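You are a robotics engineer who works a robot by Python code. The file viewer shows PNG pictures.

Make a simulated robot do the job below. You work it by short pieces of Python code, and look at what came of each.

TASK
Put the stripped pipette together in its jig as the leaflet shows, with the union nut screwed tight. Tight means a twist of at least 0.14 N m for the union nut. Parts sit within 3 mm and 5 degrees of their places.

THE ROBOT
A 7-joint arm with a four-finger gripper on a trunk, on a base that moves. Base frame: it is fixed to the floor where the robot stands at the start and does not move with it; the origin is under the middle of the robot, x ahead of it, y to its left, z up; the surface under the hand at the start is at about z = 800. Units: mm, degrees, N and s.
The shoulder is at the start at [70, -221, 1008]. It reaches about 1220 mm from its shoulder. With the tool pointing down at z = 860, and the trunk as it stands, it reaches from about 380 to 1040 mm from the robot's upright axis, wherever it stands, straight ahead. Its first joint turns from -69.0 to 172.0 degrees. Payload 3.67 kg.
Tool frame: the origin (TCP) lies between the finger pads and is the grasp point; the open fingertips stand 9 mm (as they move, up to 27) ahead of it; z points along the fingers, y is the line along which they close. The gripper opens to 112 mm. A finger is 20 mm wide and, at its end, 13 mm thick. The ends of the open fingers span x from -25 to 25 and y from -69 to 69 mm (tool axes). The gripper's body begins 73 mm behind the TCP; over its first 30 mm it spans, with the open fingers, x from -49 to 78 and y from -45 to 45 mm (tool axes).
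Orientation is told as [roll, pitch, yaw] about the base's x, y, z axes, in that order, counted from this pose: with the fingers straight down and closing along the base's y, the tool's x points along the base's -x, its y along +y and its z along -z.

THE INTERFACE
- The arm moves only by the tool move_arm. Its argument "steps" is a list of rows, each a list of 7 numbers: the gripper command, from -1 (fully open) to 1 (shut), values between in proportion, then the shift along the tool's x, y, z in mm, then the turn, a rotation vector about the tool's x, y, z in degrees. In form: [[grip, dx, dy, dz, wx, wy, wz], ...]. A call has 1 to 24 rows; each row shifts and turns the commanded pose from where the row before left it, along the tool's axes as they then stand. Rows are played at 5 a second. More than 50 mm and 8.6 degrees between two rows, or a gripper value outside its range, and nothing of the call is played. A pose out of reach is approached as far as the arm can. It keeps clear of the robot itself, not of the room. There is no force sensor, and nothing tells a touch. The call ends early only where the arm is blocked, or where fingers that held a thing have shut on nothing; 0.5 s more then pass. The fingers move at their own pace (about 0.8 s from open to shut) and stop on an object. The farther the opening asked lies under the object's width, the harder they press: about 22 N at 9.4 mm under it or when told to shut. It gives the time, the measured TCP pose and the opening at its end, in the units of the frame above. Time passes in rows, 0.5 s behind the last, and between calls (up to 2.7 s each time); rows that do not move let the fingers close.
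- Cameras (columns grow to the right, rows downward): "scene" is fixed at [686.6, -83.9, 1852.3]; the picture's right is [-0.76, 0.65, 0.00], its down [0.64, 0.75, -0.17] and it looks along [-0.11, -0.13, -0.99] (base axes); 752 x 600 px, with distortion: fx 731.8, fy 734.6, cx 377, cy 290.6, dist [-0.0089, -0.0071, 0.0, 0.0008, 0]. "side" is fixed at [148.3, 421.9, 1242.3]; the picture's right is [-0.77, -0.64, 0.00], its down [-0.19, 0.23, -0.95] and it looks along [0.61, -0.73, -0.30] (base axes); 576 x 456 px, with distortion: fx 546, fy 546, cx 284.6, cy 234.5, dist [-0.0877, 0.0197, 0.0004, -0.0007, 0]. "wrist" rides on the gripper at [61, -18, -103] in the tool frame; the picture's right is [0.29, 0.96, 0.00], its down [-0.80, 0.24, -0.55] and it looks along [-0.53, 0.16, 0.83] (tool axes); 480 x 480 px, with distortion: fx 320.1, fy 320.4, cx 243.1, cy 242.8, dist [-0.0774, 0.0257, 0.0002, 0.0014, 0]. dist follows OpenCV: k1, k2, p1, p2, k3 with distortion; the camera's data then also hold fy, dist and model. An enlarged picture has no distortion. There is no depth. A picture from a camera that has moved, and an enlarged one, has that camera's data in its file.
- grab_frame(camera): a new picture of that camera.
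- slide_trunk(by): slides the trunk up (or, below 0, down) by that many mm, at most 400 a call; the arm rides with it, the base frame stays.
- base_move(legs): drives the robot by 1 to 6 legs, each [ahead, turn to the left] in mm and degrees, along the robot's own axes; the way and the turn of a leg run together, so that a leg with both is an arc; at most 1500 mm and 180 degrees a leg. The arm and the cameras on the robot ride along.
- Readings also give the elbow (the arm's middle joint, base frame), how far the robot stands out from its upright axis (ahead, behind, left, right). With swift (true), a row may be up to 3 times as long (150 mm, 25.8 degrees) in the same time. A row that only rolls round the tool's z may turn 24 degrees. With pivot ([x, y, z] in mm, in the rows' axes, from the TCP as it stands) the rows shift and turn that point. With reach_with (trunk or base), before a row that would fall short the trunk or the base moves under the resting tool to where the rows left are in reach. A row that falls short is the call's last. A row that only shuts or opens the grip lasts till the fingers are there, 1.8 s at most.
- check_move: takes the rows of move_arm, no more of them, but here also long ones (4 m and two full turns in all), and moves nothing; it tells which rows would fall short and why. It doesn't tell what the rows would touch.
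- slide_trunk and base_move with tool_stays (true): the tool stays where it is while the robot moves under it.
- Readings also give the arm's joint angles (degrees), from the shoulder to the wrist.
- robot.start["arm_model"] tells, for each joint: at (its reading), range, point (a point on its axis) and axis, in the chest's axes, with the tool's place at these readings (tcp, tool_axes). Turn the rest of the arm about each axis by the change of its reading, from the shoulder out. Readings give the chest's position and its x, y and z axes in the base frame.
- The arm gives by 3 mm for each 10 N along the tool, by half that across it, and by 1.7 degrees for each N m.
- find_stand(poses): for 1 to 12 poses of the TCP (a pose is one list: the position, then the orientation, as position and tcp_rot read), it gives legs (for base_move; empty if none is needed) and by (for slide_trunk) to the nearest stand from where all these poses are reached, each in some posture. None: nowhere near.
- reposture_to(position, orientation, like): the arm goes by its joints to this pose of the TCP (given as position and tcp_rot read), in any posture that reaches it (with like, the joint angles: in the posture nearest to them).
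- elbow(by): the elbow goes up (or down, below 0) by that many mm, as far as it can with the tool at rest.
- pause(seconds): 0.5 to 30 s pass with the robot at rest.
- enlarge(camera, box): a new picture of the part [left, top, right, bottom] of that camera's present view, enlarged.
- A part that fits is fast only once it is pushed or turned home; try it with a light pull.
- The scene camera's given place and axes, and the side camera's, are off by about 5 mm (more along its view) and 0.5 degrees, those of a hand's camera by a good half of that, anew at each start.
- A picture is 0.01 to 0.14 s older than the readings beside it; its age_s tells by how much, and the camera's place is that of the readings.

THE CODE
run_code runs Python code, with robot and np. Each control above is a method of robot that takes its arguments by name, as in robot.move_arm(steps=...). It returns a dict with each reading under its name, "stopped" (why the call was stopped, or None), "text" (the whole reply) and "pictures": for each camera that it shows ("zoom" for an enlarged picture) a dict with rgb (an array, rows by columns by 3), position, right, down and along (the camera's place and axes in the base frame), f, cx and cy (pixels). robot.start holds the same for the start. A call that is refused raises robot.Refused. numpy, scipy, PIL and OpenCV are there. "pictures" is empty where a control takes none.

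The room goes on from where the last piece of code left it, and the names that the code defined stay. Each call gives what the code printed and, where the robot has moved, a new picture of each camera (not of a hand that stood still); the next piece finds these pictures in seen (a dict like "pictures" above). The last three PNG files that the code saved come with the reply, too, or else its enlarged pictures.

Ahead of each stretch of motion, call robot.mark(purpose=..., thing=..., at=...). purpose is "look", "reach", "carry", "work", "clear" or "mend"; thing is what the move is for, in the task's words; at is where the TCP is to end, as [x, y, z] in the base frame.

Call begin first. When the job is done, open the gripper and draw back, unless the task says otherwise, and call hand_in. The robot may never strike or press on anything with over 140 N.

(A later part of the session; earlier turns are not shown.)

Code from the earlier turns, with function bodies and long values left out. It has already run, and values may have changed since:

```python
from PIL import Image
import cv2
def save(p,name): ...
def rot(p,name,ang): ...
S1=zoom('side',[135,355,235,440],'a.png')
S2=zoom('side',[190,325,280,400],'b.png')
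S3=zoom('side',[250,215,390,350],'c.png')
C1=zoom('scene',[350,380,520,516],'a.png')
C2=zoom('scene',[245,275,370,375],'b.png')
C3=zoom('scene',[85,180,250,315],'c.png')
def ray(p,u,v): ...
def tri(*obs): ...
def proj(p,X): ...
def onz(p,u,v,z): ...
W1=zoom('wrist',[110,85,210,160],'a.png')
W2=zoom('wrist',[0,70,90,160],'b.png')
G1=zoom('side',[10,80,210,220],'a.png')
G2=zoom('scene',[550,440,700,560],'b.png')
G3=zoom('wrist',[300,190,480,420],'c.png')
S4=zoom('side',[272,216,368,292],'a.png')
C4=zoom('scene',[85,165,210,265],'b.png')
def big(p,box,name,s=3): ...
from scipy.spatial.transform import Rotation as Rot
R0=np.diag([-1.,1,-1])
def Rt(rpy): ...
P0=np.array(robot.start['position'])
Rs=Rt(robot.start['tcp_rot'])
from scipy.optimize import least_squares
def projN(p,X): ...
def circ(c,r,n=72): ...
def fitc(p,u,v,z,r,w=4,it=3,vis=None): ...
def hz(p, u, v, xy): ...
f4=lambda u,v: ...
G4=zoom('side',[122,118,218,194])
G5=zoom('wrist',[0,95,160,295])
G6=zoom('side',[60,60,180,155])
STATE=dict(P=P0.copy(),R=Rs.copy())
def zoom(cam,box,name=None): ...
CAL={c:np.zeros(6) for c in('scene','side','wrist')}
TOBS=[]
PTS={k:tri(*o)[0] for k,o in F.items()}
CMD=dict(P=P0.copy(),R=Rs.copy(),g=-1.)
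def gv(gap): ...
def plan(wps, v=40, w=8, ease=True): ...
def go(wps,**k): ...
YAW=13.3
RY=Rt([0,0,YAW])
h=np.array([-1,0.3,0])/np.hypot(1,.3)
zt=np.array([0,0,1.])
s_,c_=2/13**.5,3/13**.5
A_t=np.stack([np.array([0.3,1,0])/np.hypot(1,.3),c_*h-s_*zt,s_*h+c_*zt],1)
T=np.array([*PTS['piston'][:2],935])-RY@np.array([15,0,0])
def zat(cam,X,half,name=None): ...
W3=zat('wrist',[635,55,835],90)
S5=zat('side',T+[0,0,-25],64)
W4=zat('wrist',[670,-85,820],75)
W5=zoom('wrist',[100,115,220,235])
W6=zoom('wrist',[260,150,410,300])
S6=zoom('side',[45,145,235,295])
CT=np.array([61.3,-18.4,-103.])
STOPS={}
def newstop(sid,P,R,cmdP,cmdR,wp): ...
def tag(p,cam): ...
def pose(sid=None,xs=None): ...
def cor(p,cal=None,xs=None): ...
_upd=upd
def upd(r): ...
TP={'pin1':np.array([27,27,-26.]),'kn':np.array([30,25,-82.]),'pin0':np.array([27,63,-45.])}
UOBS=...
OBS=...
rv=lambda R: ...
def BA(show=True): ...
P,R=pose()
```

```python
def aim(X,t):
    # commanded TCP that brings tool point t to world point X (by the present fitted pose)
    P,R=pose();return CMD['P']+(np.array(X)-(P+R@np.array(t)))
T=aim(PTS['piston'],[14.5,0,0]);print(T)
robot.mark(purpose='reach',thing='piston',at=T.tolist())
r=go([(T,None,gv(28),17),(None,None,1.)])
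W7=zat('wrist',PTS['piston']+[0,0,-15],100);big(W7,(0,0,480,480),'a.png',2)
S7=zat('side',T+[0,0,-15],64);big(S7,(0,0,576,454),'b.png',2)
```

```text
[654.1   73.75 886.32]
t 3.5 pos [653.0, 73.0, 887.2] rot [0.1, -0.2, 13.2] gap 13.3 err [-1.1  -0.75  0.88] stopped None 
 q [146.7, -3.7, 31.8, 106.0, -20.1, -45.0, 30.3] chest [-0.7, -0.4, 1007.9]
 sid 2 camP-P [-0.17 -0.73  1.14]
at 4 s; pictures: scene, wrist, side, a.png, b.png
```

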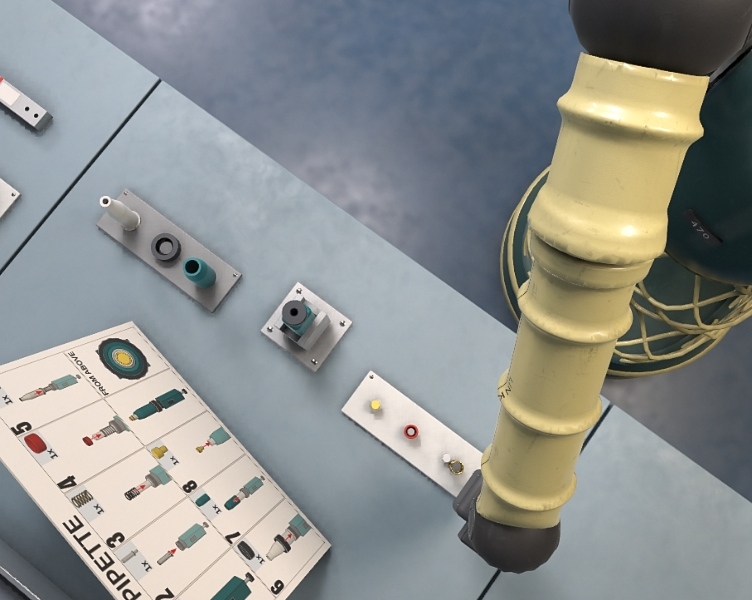

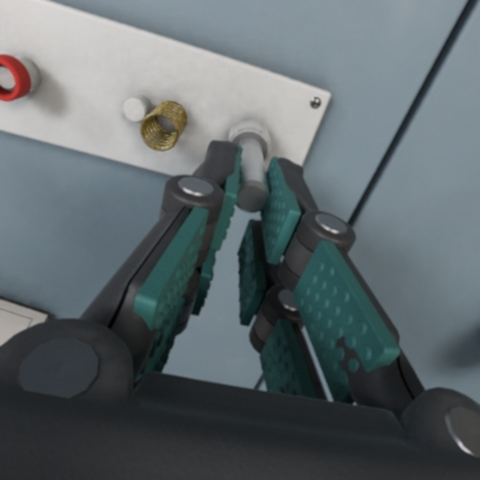

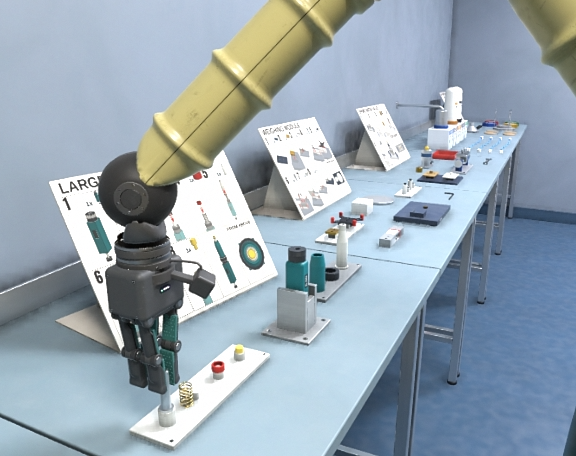

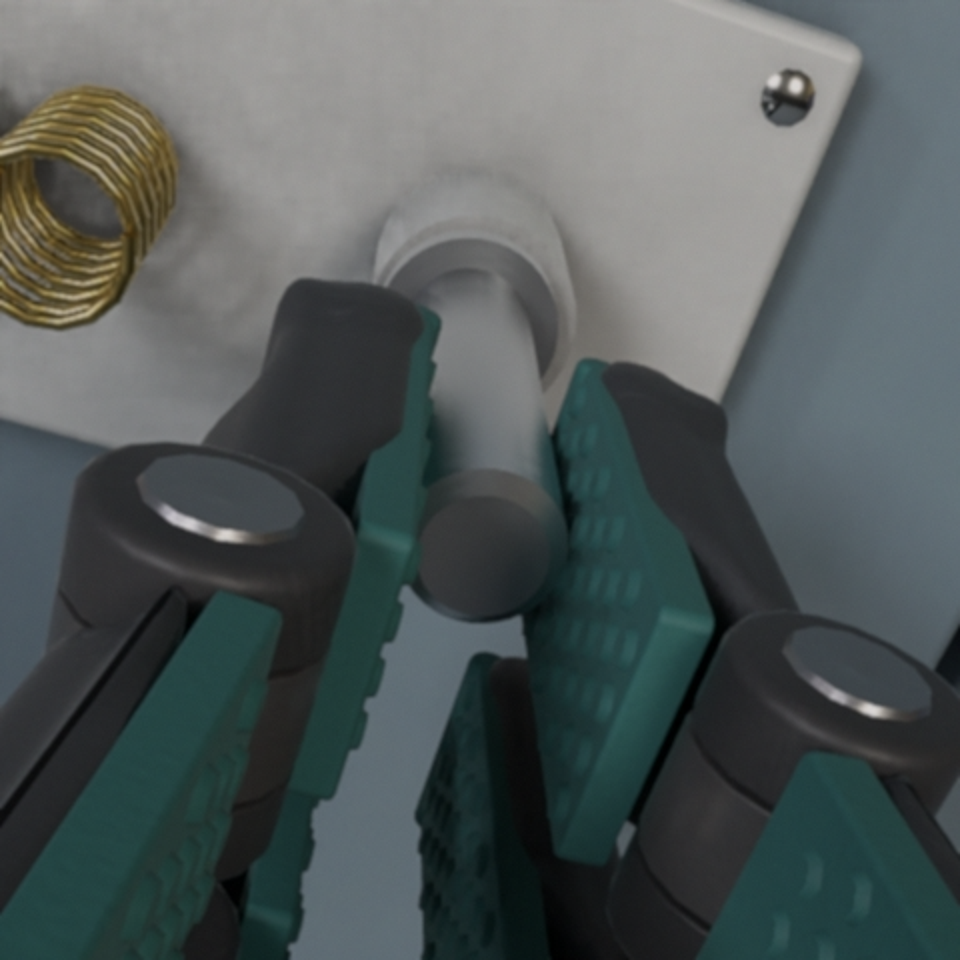

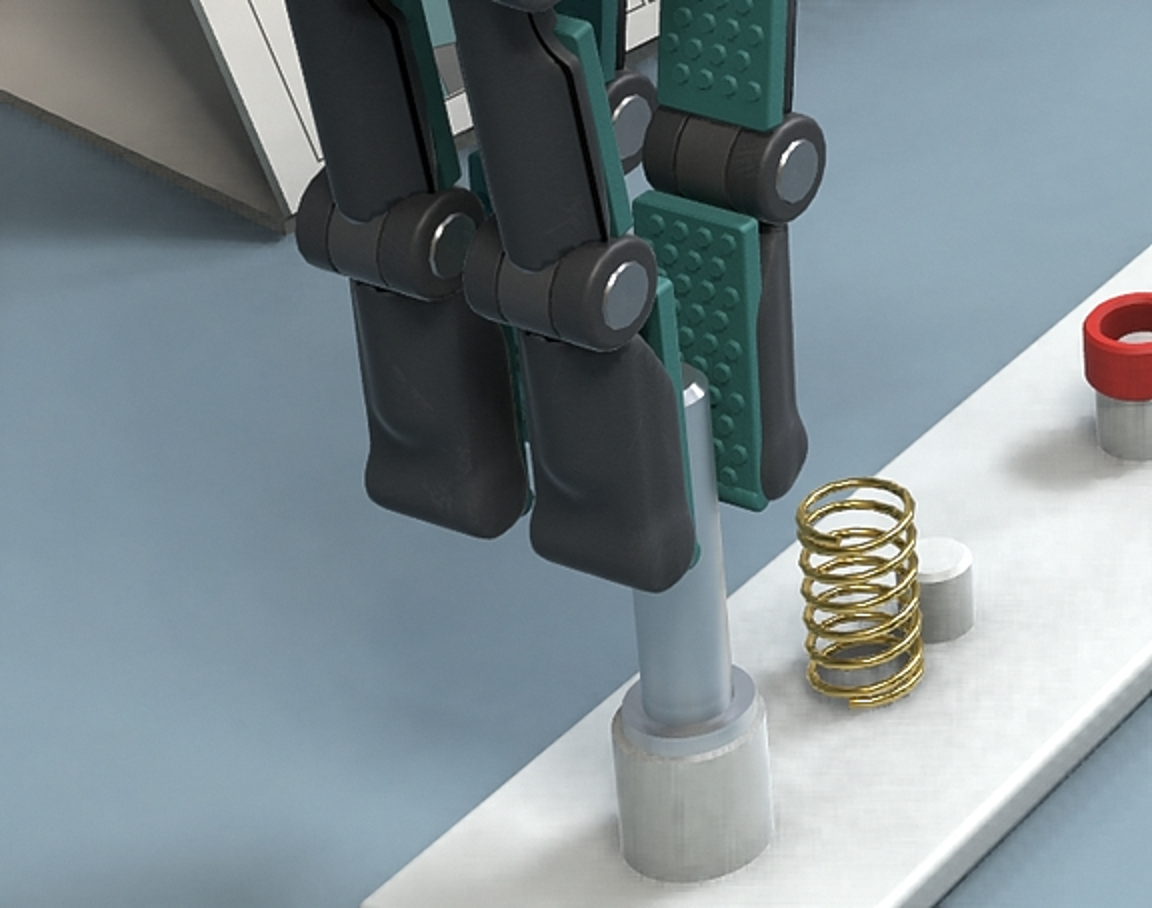

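```python
TP['pin2']=np.array([26,20,-25.])
UOBS+=[('pin2',1,S7,628/2,295/2,1),('pin2',-1,S7,800/2,171/2,1),('pin2',-1,W7,222/2,493/2,2),('pin2',1,W7,859/2,669/2,2)]
OBS+=[('w1',W7,788/2,97/2,1.5),('piston',W7,482/2,555/2,3)]
BA(False);P,R=pose();pt=R.T@(PTS['piston']-P);print(pt,PTS['body'])
def curve(ctrl,n):
    # Bezier through control points, eased
    from math import comb
    c=np.array(ctrl,float);m=len(c)-1;t=np.linspace(0,1,400)
    B=sum(comb(m,i)*(t**i*(1-t)**(m-i))[:,None]*c[i] for i in range(m+1))
    s=np.r_[0,np.cumsum(np.linalg.norm(np.diff(B,axis=0),axis=1))]
    w=np.minimum(np.minimum(np.arange(1,n+1)+.5,np.arange(n,0,-1)),3.);u=np.cumsum(w)/w.sum()*s[-1]
    return [np.array([np.interp(a,s,B[:,k]) for k in range(3)]) for a in u]
def arc(A,B,zA,zB,g0=None,g1=None,y0=None,y1=None,vmax=44):
    A=np.array(A,float);B=np.array(B,float);a=np.array([*A[:2],zA]);b=np.array([*B[:2],zB])
    for n in range(3,24):
        pts=curve([A,a,a,b,b,B],n)
        if np.linalg.norm(np.diff([A]+pts,axis=0),axis=1).max()<=vmax and (y0 is None or abs(y1-y0)/n<=7.9): break
    return [(p,None if y0 is None else y0+(y1-y0)*(i+1)/n,None if g0 is None else g0+(g1-g0)*(i+1)/n,50) for i,p in enumerate(pts)]
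T=np.array([*PTS['body'][:2],1040])-RY@np.array([pt[0],pt[1],0])
robot.mark(purpose='carry',thing='piston',at=[float(T[0]),float(T[1]),1005.])
A=CMD['P']+[0,0,30]
wps=[(A,None,None,12)]+arc(A,T,1060,1075)
for w in wps: print(w[0])
r=go(wps)
W8=zat('wrist',PTS['body']+[0,0,30],80);big(W8,(0,0,480,480),'a.png',2)
S8=zat('side',PTS['body']+[0,0,55],56);big(S8,(0,0,576,454),'b.png',2)
W9=zat('wrist',[660,-260,815],80);big(W9,(0,0,480,480),'c.png',2)
```

```text
[14.64  0.26  1.54] [ 684.06 -251.69  949.91]
[654.1   73.75 916.32]
[654.11  73.66 937.31]
[654.41  71.46 972.2 ]
[ 656.38   57.11 1011.13]
[ 660.85   24.61 1036.62]
[ 666.25  -14.7  1050.1 ]
[ 671.85  -55.54 1057.95]
[ 677.53  -96.84 1062.83]
[ 683.22 -138.33 1065.7 ]
[ 688.93 -179.9  1066.66]
[ 694.63 -221.39 1064.22]
[ 698.04 -246.22 1053.59]
[ 698.36 -248.57 1040.  ]
t 7.0 pos [695.2, -249.7, 1043.2] rot [0.0, 0.0, 13.2] gap 13.3 err [-3.16 -1.13  3.2 ] stopped None 
 q [158.4, 23.2, 18.2, 103.7, -30.9, -64.4, 11.1] chest [-0.9, -0.4, 1008.1]
 sid 3 camP-P [-1.16  0.54  1.56]
at 7 s; pictures: scene, wrist, side, a.png, b.png, c.png
```

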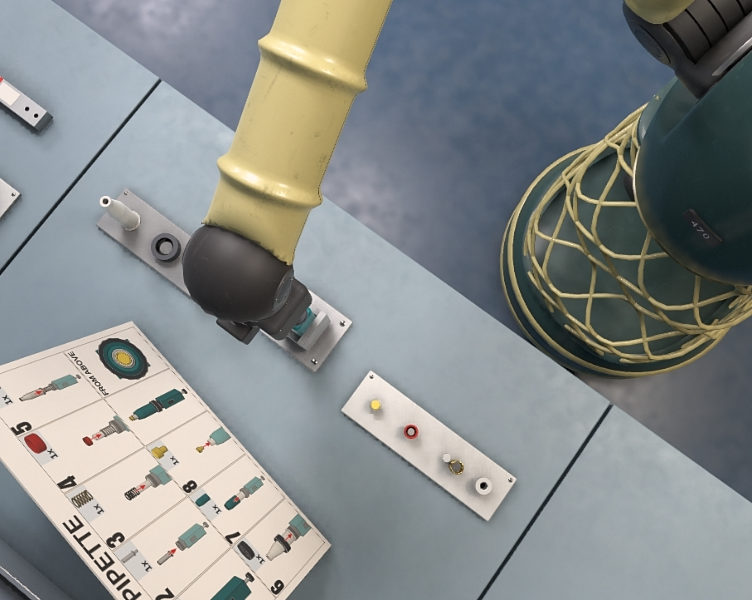

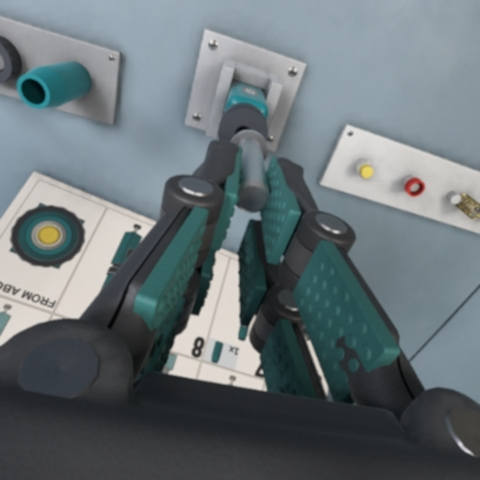

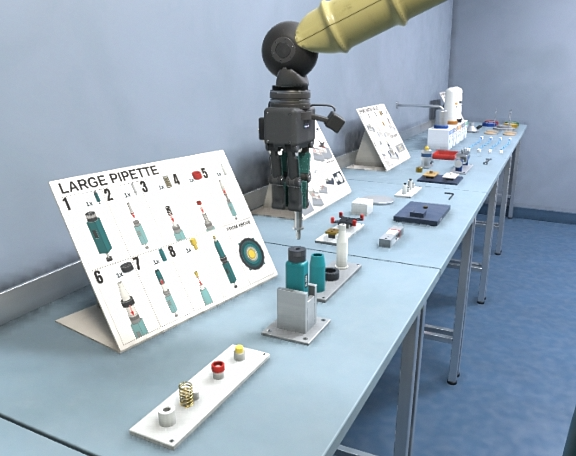

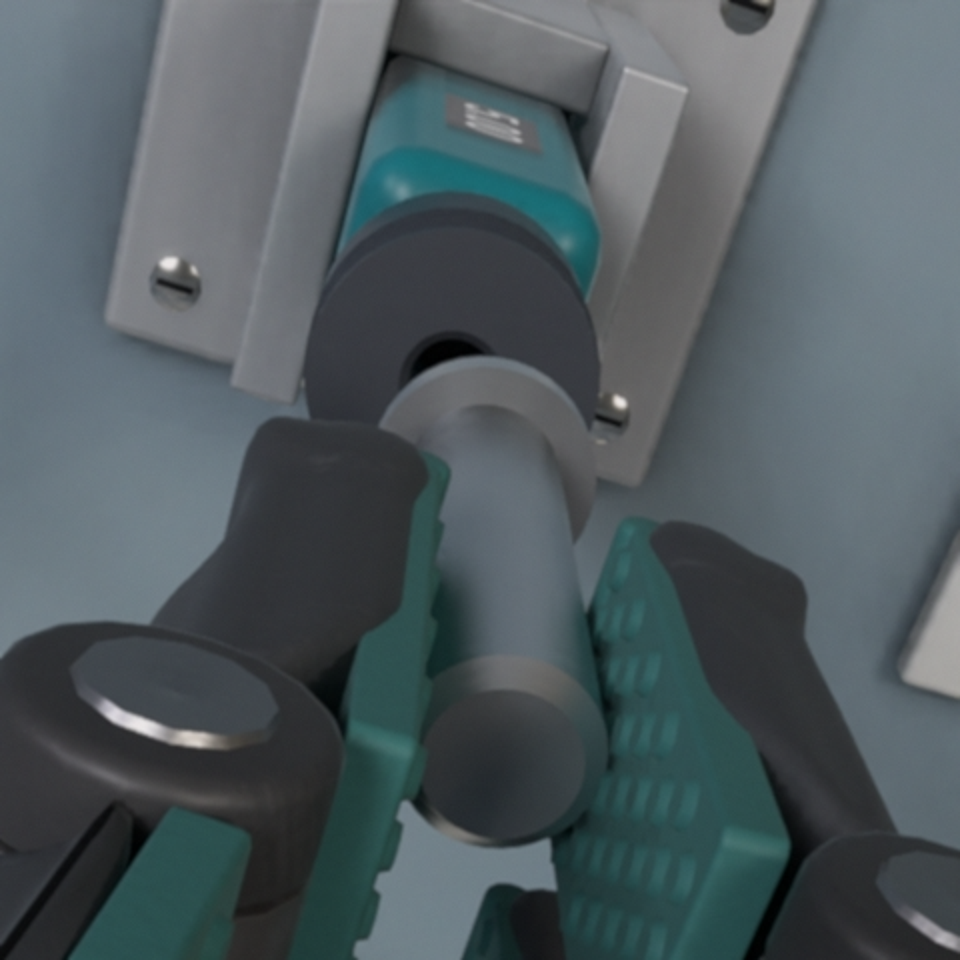

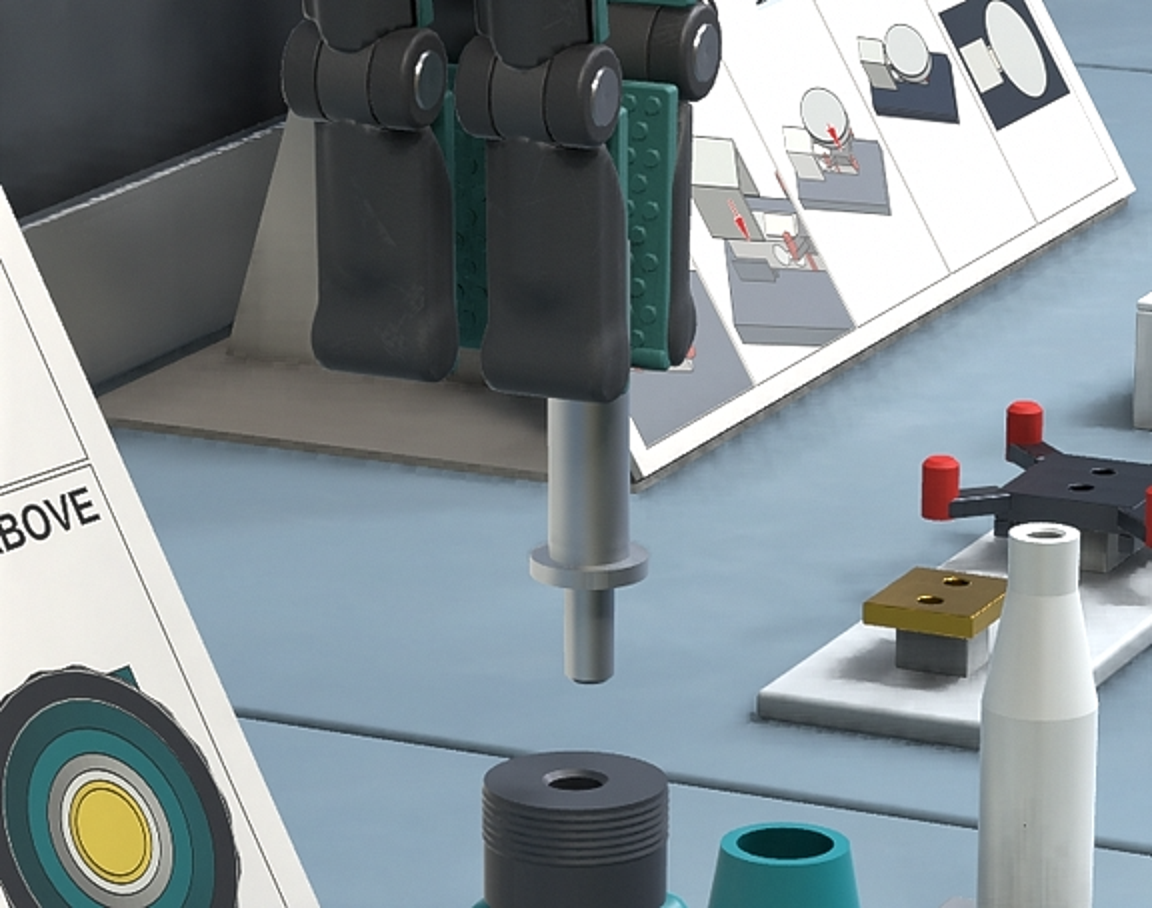

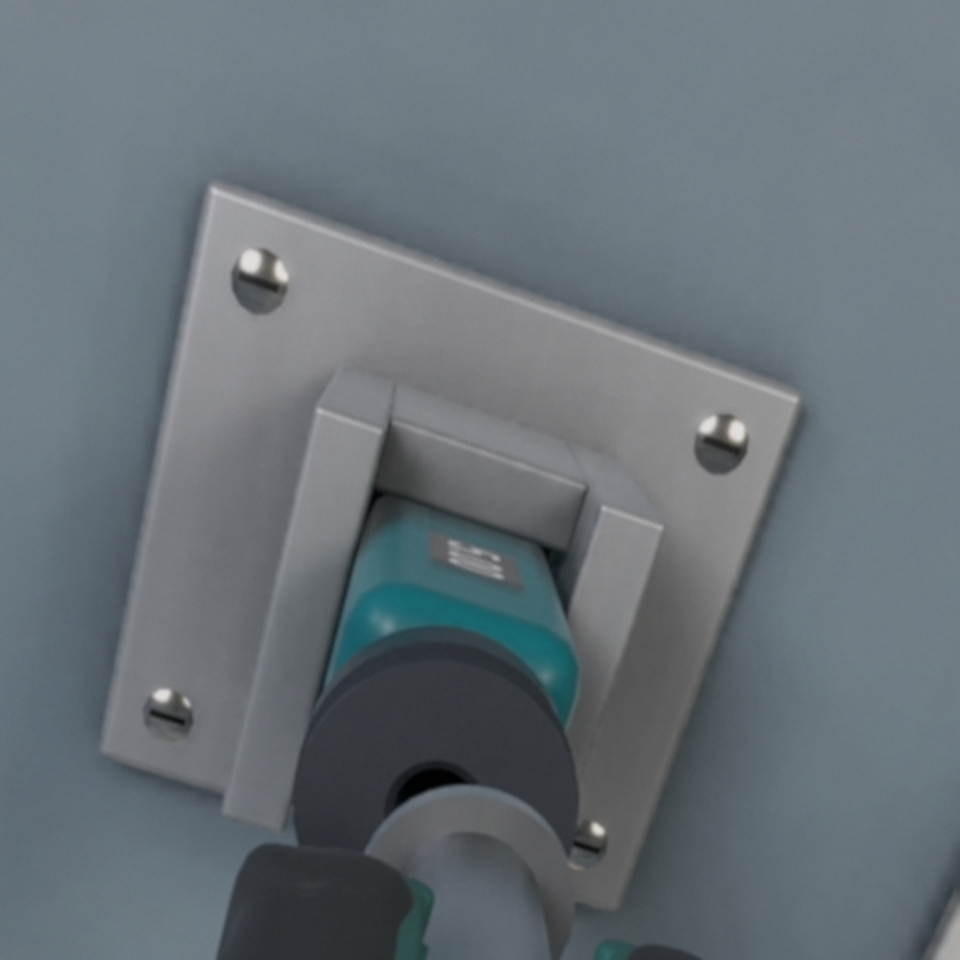

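```python
W10=zoom('wrist',[0,25,130,155]);big(W10,(0,0,480,480),'a.png',2)
W11=zoom('wrist',[330,105,470,245]);big(W11,(0,0,480,480),'b.png',2)
S9=zat('side',PTS['body']+[0,0,20],48);big(S9,(170,80,410,350),'c.png',4)
print(W8['position'],W10['position'])
for nm,p,u,v,z,r_ in [('body',W8,226,192,950,15),('bodych',W8,226,192,950,5.4),('collar',W8,243,238,989.5,9.3),('top',W8,250,383,1041.6,5)]:
    print(nm,fitc(cor(p),u,v,z,r_,w=4))
```

```text
[ 638.6 -281.  1147.8] [ 638.6 -281.  1147.8]
body (array([225.4 , 191.96]), np.float64(30.03322457692124), np.float64(0.03787777325809305), np.int64(40))
bodych (array([225.58, 192.5 ]), np.float64(10.753029273536633), np.float64(0.0038663089148460728), np.int64(33))
collar (array([240.22, 237.89]), np.float64(19.350405717146252), np.float64(0.059086875896014135), np.int64(35))
top (array([250.81, 382.52]), np.float64(9.924098464712596), np.float64(0.019781697858973324), np.int64(60))
at 7 s; pictures: a.png, b.png, c.png
```

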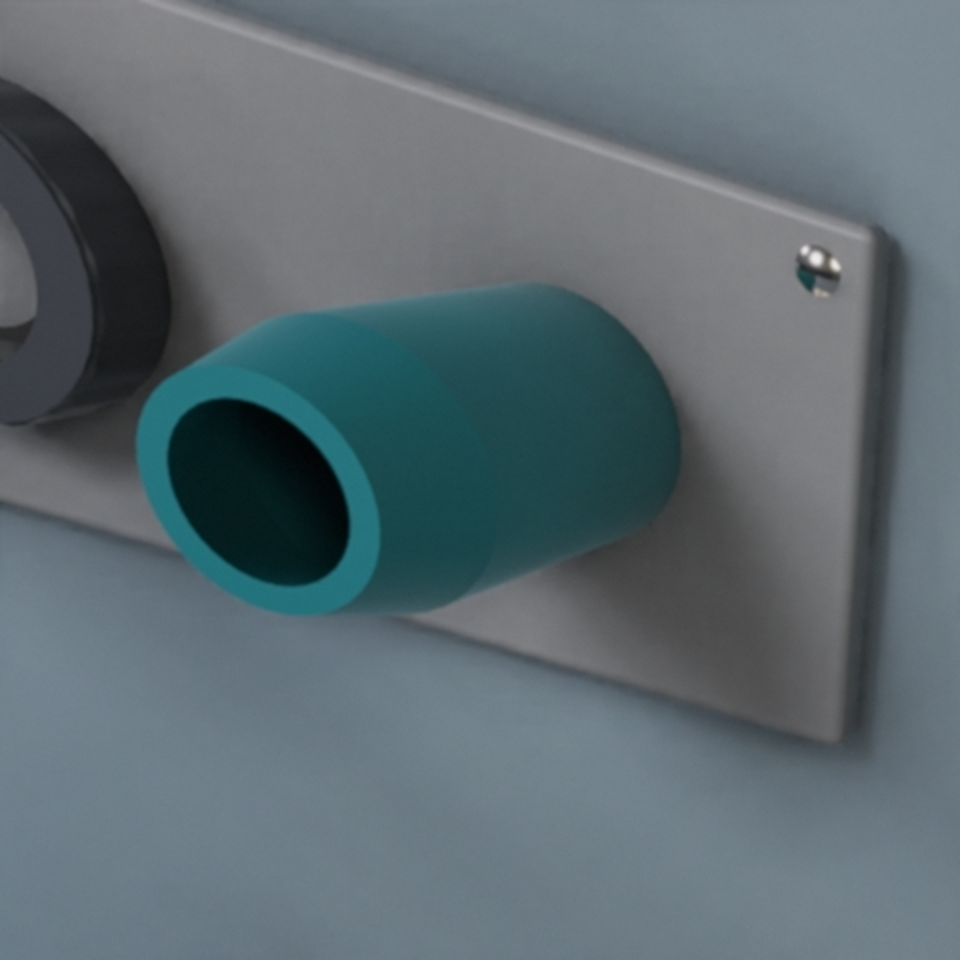

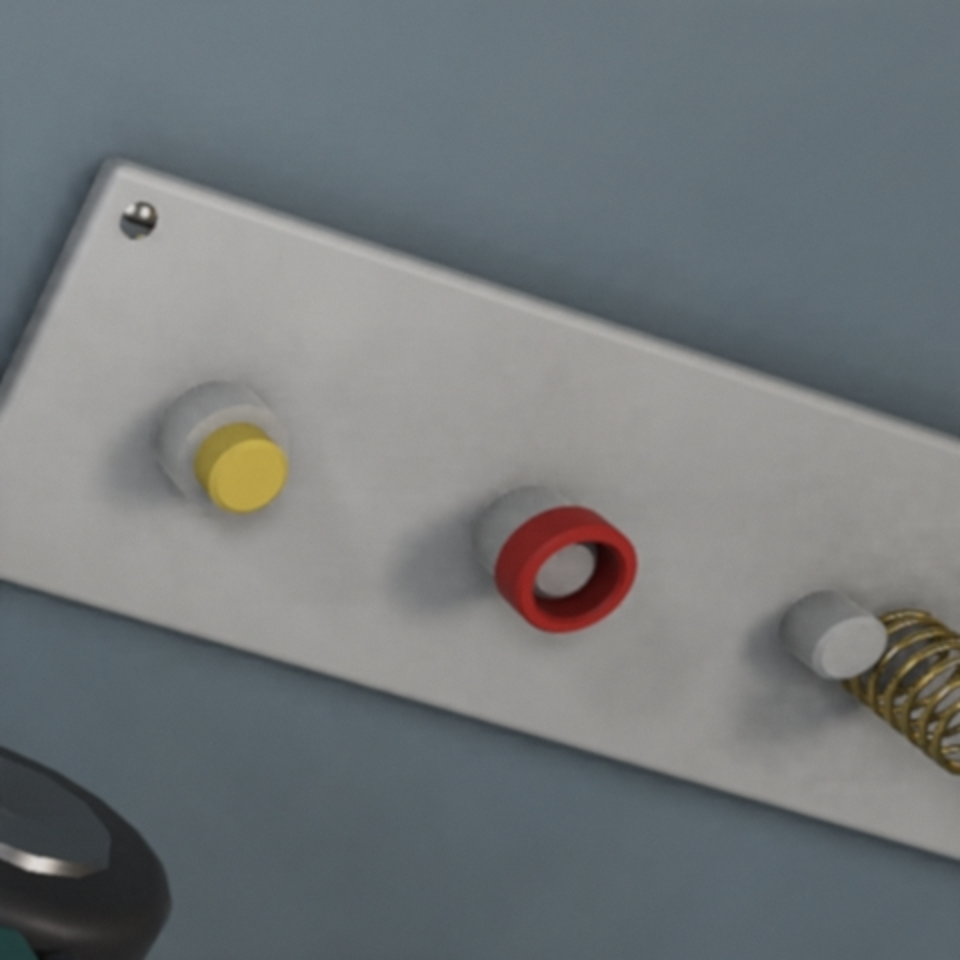

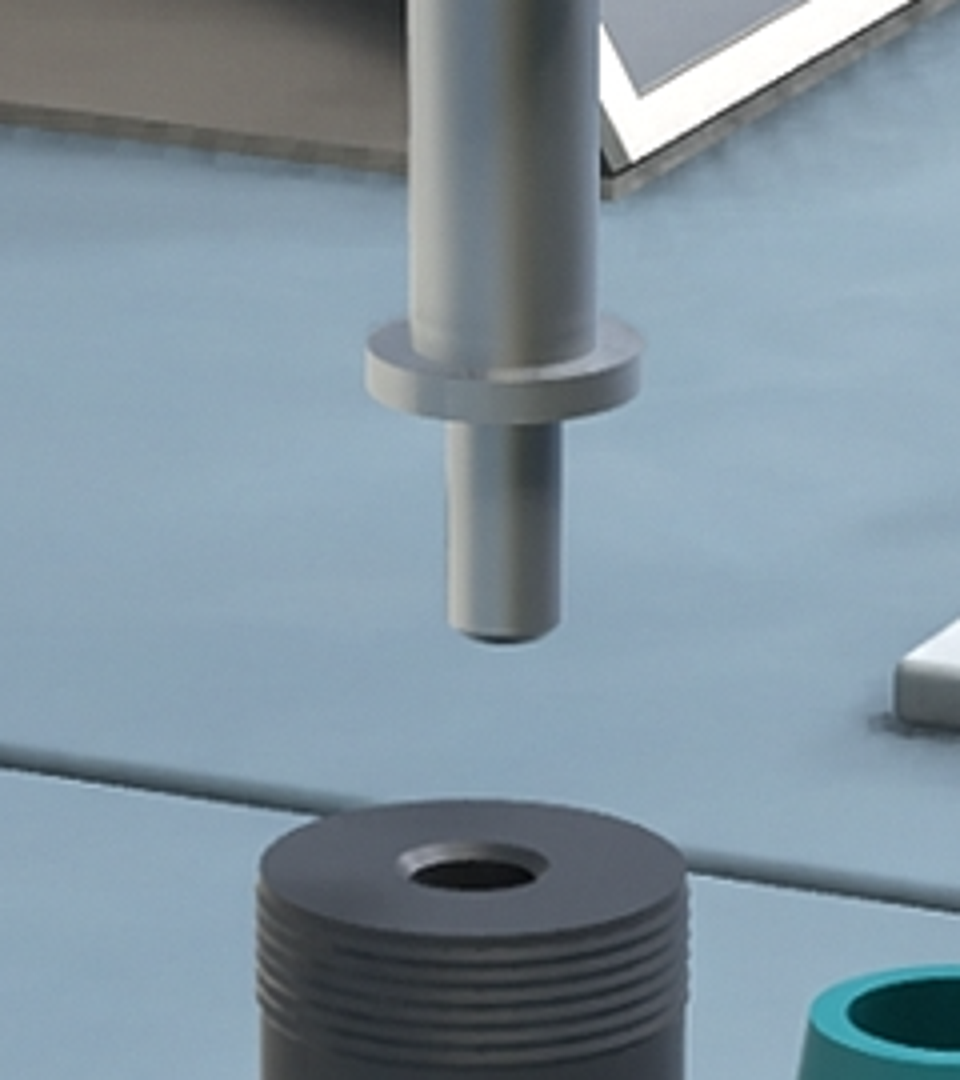

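```python
sl=fitc(cor(W10),129,246,885,9.5)[0];rg=fitc(cor(W11),289,289.5,833.5,6.8,w=2.5)[0];print(sl,rg)
OBS+=[('body',W8,225.5,192.3,1),('j1',W9,130,140.3,1.2),('j2',W9,360.5,221.8,1.2),('j3',W9,292,421.7,2),('j4',W9,84,357,1.2),('j4',C2,150,325,1),('sleeve',W10,*sl,1),('t1',W10,409,135,1.2),('w2',W11,69.3,110,1.2),('filter',W11,124,237,1.2),('ring',W11,*rg,1),('peg',W11,426,322.5,1.5)]
UOBS+=[('pin2',1,S8,604/2,97/2,1),('pin2',-1,S8,706/2,49/2,1),('pin2',-1,W8,176/2,685/2,2)]
BA()
f9=lambda u,v:(170+u/4,80+v/4)
b=tri((cor(S9),*f9(474,866)),(cor(W8),225.5,192.3));c=tri((cor(S9),*f9(503.5,342)),(cor(W8),240.2,237.9));print(b,c)
for a in [(366,342),(641,342),(448,620),(561,620),(504,630),(409,20),(599,20),(412,330),(595,330),(474,866)]: print(hz(cor(S9),*f9(*a),b[0][:2]))
P,R=pose();print(R.T@(c[0]-P), fitc(cor(W8),241,238,c[0][2],9.4,w=2.5), onz(cor(W8),250.8,382.5,c[0][2]+52.5))
```

```text
[129.18 246.69] [287.67 289.44]
scene [ 0.22  0.45 12.78  0.05 -0.41 -0.01] [2.19 2.05 1.41 0.13 0.14 0.08]
side [-2.91  1.49 -4.61  0.23  0.03  0.2 ] [1.14 1.21 1.22 0.08 0.08 0.1 ]
wrist [ 0.86 -0.92  2.39 -0.08  0.18  0.04] [0.2  0.29 0.32 0.11 0.09 0.08]
body [ 684.5  -253.62  948.83] [0.54 0.51 0.64]
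cone [ 781.91 -538.58  908.56] [0.96 1.18 0.96]
filter [ 680.25 -105.51  829.36] [0.58 0.48 0.69]
j1 [ 659.63 -299.03  807.88] [0.7  0.69 0.84]
j2 [ 641.92 -222.98  807.83] [0.65 0.59 0.8 ]
j3 [ 707.98 -207.49  807.85] [0.69 0.59 0.82]
j4 [ 725.86 -283.65  806.98] [0.76 0.71 1.89]
nut [ 765.49 -470.42  825.85] [0.94 1.09 1.  ]
peg [652.58  11.24 820.64] [0.61 0.47 0.8 ]
piston [639.24  69.9  884.73] [0.5  0.34 0.6 ]
ring [666.58 -47.15 830.83] [0.57 0.46 0.68]
sleeve [ 750.02 -402.46  882.64] [0.8  0.86 0.85]
spring [650.32  28.2  838.74] [0.65 0.49 0.91]
t1 [ 714.87 -376.37  809.6 ] [0.81 0.84 0.8 ]
t2 [ 761.81 -576.46  809.53] [1.07 1.34 0.89]
w1 [605.42  90.84 809.67] [0.56 0.4  0.7 ]
w2 [ 659.3  -138.87  809.52] [0.63 0.55 0.71]
kn [ 25.04  28.21 -79.02] [0.5  0.16 0.5 ]
pin0 [ 25.96  68.77 -41.44] [0.61 0.35 0.51]
pin1 [ 25.67  33.47 -23.49] [0.34 0.19 0.48]
pin2 [ 25.64  19.18 -24.  ] [0.33 0.13 0.49]
0 [ 0.16 -0.1   0.55  0.01 -0.04 -0.02]
1 [-1.43 -0.47 -1.12 -0.06  0.06  0.08]
2 [ 0.16 -0.08  0.04 -0.06  0.06  0.01]
3 [-0.06  0.46  0.44  0.08  0.02  0.04]
rms 0.5660218130782737 [(((-25, 56.5, -39), 'wrist', 0), array([-0.42,  1.97]))]
(array([ 684.47, -253.6 ,  948.94]), array([0.05, 0.03, 0.02])) (array([ 681.08, -252.87,  987.99]), array([-0.21, -0.14, -0.08]))
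[ -7.57 987.26]
[ 11.5  987.33]
[ -1.82 967.05]
[  6.07 967.08]
[  2.09 966.33]
[  -4.64 1010.38]
[   8.44 1010.42]
[ -4.38 988.14]
[  8.31 988.18]
[  0.06 948.92]
[14.53 -0.39 55.64] (array([239.94, 238.17]), np.float64(19.704807964917087), np.float64(0.061819616510944364), np.int64(34)) [ 681.7  -252.06 1040.49]
at 7 s; pictures: none, as the robot has not moved
```

```python
def over(p,circles,name,box=None,s=2,n=60):
    q=cor(p);H,W=p['rgb'].shape[:2];box=box or (0,0,W,H)
    im=Image.fromarray(p['rgb']).crop(box);im=np.array(im.resize((im.width*s,im.height*s),Image.BICUBIC))
    for i,(c,r_) in enumerate(circles):
        for u,v in projN(q,np.vstack([circ(c,r_,n),c])):
            cv2.circle(im,(int(round((u+.5-box[0])*s-.5)),int(round((v+.5-box[1])*s-.5))),1,[(255,0,255),(0,255,0),(255,255,0),(0,255,255)][i%4],-1)
    save(im,name)
cc=np.array([681.3,-252.5,988.1])
over(W8,[(cc,9.5),(cc-[0,0,3],9.5),(cc,6.5),(cc+[0,0,51],6.5),(b[0],15)],'a.png',(130,90,330,440),3)
```

```text
at 7 s; pictures: a.png
```

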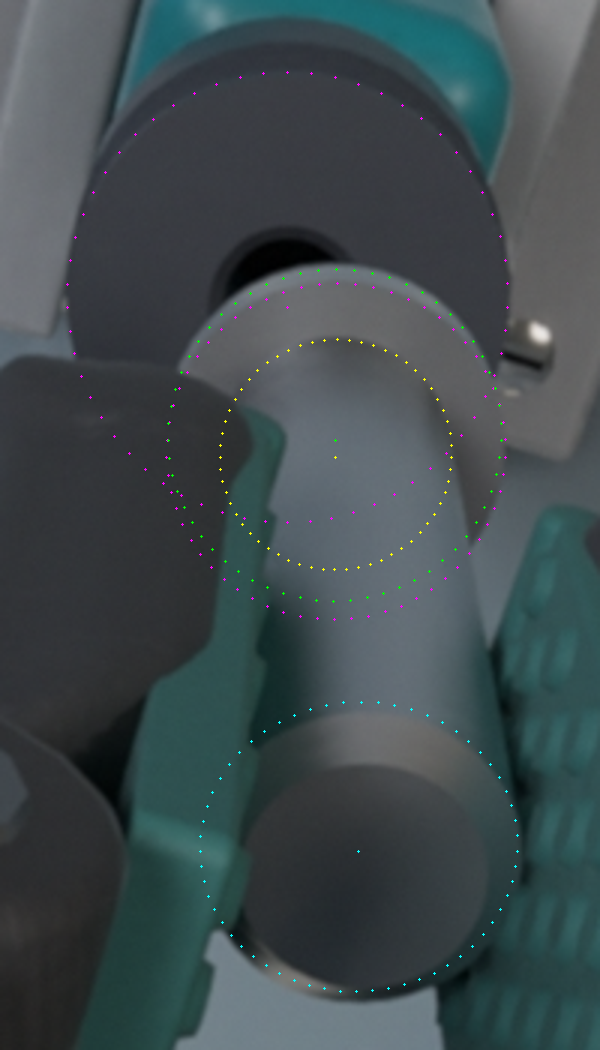

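```python
r=go([(CMD['P']+[3.5,-0.9,-15],None,None,8)])
def look_body(zc=20,hw=80):
    W=zat('wrist',PTS['body']+[0,0,zc],hw);S=zat('side',PTS['body']+[0,0,zc],48);return W,S
W12,S10=look_body();big(W12,(0,0,480,480),'a.png',2);big(S10,(170,80,410,350),'b.png',4)
P,R=pose();print(P+R@np.array([14.5,-0.2,55.6]))
```

```text
t 7.8 pos [700.6, -249.1, 1027.5] rot [0.0, 0.0, 13.2] gap 13.3 err [-1.26  0.37  2.5 ] stopped None 
 q [157.1, 23.0, 17.9, 103.9, -31.2, -62.8, 11.2] chest [-0.8, -0.4, 1008.1]
 sid 4 camP-P [ 0.04 -0.86  0.87]
[ 686.53 -252.61  971.9 ]
at 8 s; pictures: scene, wrist, side, a.png, b.png
```

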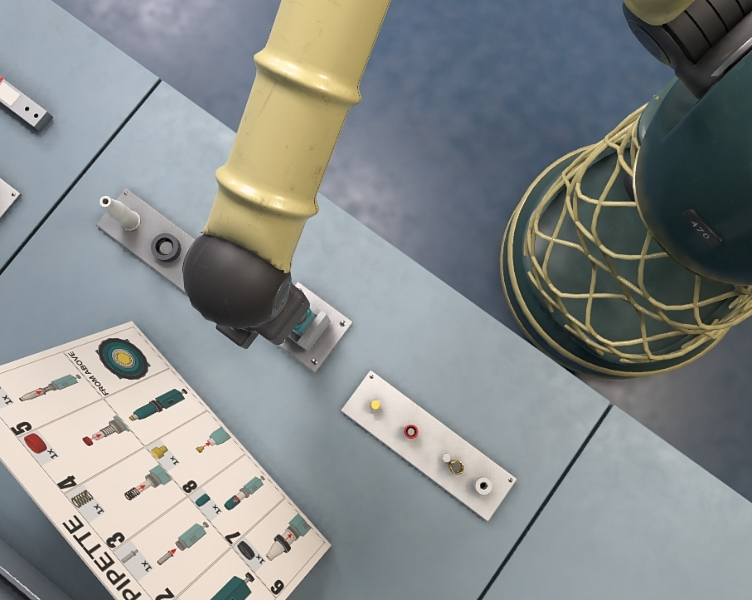

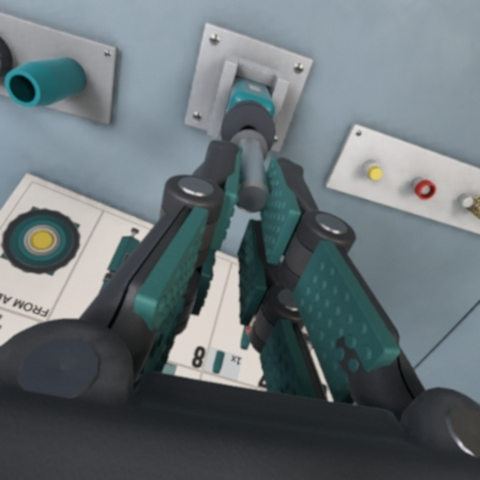

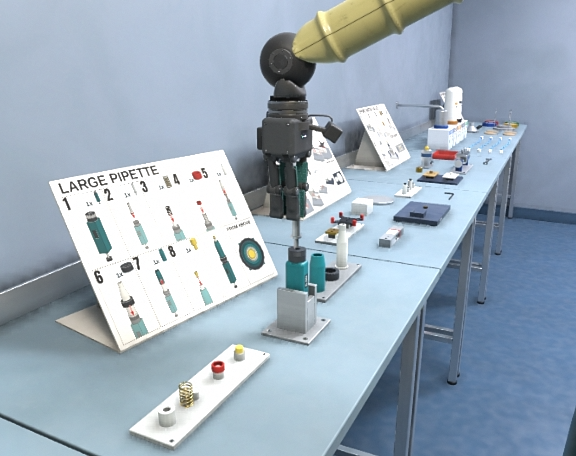

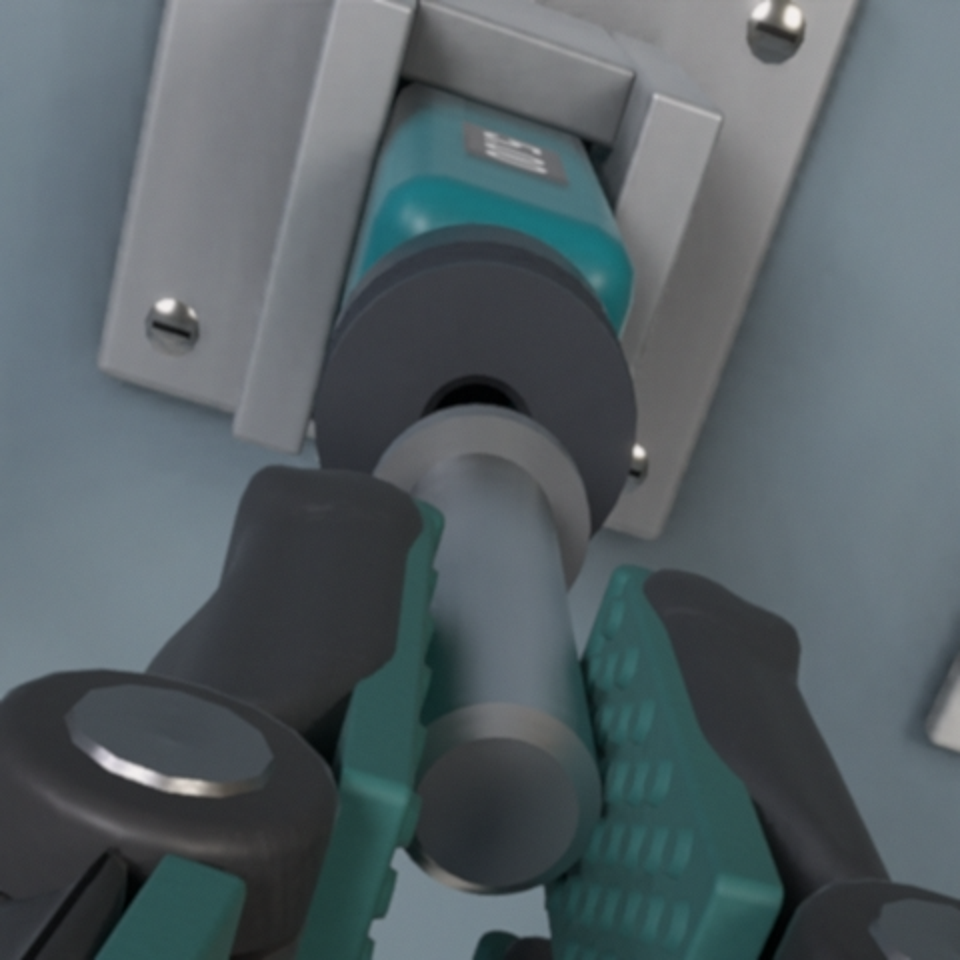

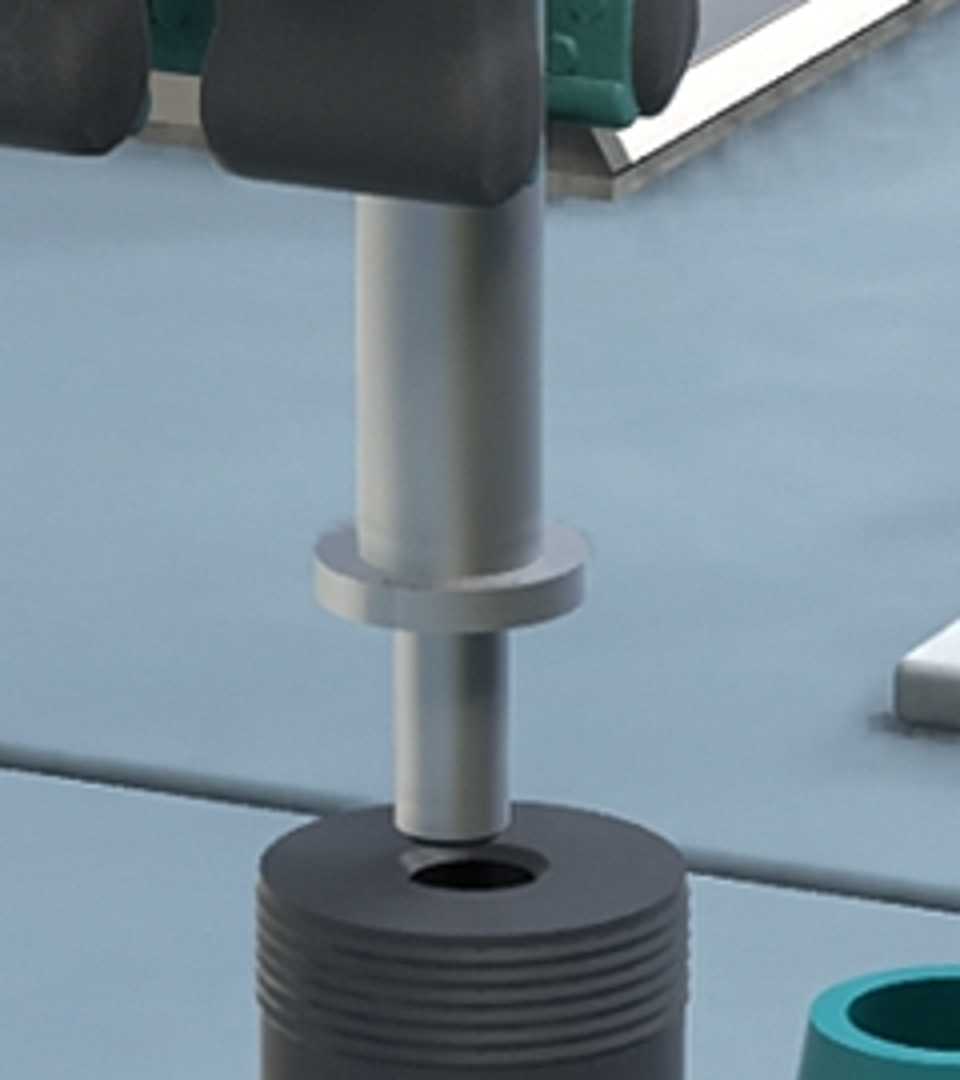

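```python
W13,S11=look_body()
print(W12['position'],W13['position'],abs(S11['rgb'].astype(float)-S10['rgb'])[120:300,240:330].mean())
for W in (W12,W13):
    f=fitc(cor(W),238,213,948.9,15,w=4);print(f, onz(cor(W),*f[0],948.9))
OBS+=[('body',W12,*fitc(cor(W12),238,213,948.9,15,w=4)[0],0.7),('j4',W12,86.3,162.5,1.2),('j2',W12,388,15.5,1.5)]
TP['col']=np.array([14.5,-0.2,55.6])
UOBS+=[('col',1,S9,*f9(503.5,342),0.5),('col',1,W8,*proj(cor(W8),[681.1,-252.6,988.1]),1),('col',1,S10,*f9(450,553),0.5)]
BA(False);P,R=pose();print(STOPS[4]['x'],P+R@TP['col'],PTS['body'],TP['col'])
```

```text
[ 645.1 -282.  1131.3] [ 645.1 -282.  1131.3] 0.9829012345679012
(array([237.4 , 215.85]), np.float64(30.201624152148007), np.float64(0.03992967880186704), np.int64(42)) [ 684.79 -253.39  948.9 ]
(array([237.39, 215.87]), np.float64(30.20266478651192), np.float64(0.034530924405806296), np.int64(42)) [ 684.8  -253.39  948.9 ]
[-0.24 -0.18 -0.01  0.03 -0.02  0.06] [ 686.31 -252.71  971.9 ] [ 684.62 -253.53  948.9 ] [14.49 -0.14 55.58]
at 8 s; pictures: 069_zoom.png, 071_zoom.png
```

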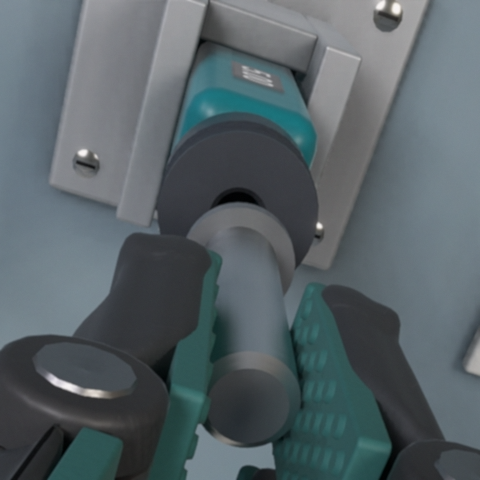

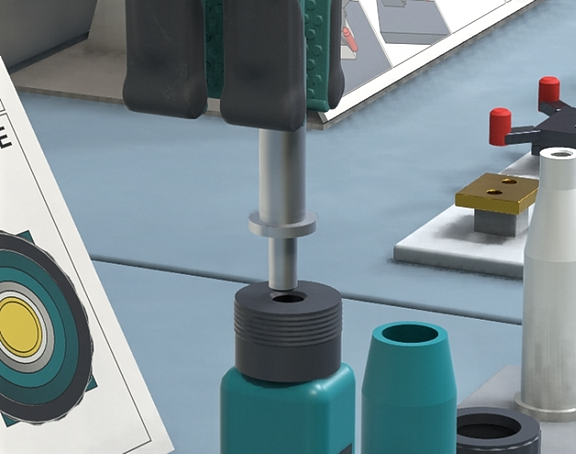

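```python
A=CMD['P']+[-1.6,-0.8,-0.5]
r=go([(A,None,None),(A+[0,0,-8],None,None,4)])
W12b,S10b=look_body();big(S10b,(170,80,410,350),'b.png',4)
P,R=pose();print(P+R@TP['col'])
```

```text
t 8.7 pos [699.9, -250.1, 1016.0] rot [0.1, 0.1, 13.2] gap 13.3 err [-0.36  0.17 -0.5 ] stopped None 
 q [156.7, 23.0, 17.5, 104.4, -31.5, -61.8, 11.2] chest [-0.7, -0.5, 1008.0]
 sid 5 camP-P [ 0.34 -2.39  0.91]
[ 685.71 -253.47  960.44]
at 9 s; pictures: scene, wrist, side, b.png
```

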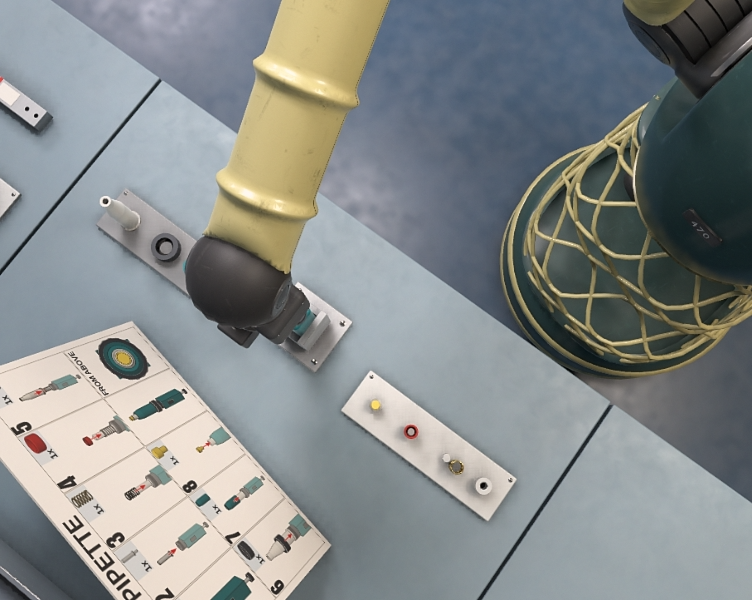

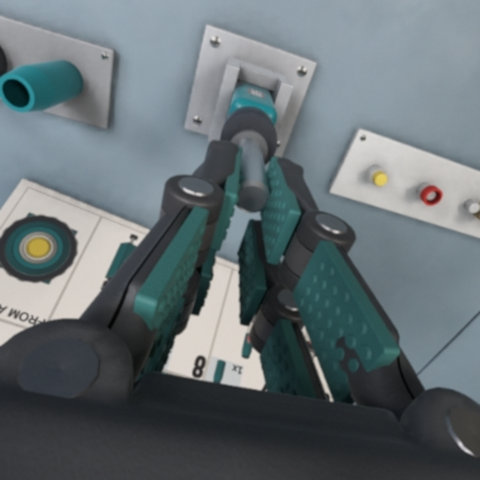

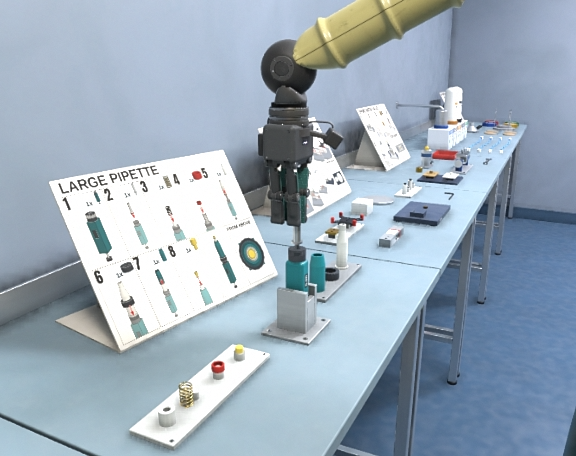

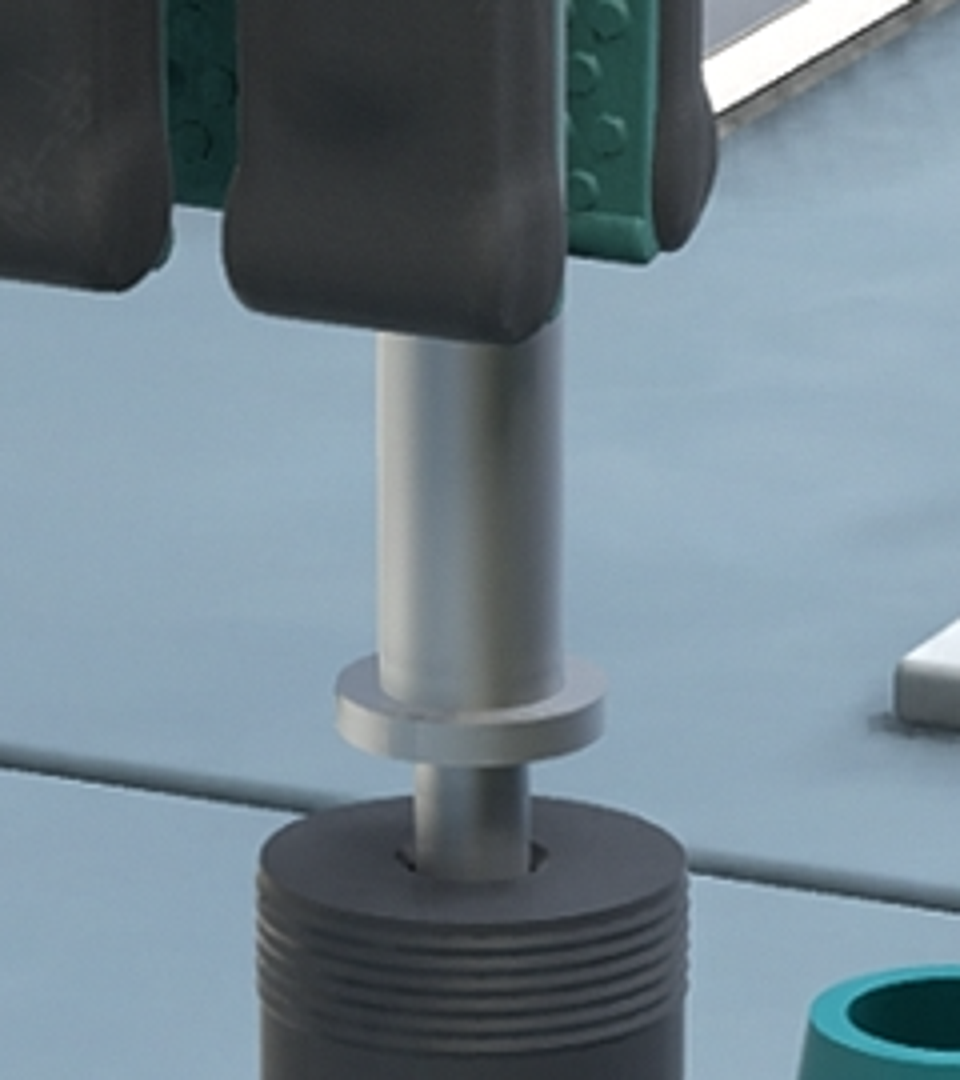

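```python
S3b=zoom('side',[250,215,390,350])
save(np.hstack([np.array(Image.fromarray(x['rgb']).crop((130,40,300,300)).resize((510,780),Image.BICUBIC)) for x in (S3,S3b)]),'a.png')
W14=zat('wrist',[668,-258,870],80);big(W14,(0,0,480,480),'b.png',2)
W12c,S10c=look_body();big(S10c,(170,80,410,350),'c.png',4)
print(W14['position'],W12b['position'])
```

```text
[ 644.8 -284.5 1119.9] [ 644.8 -284.5 1119.9]
at 9 s; pictures: a.png, b.png, c.png
```

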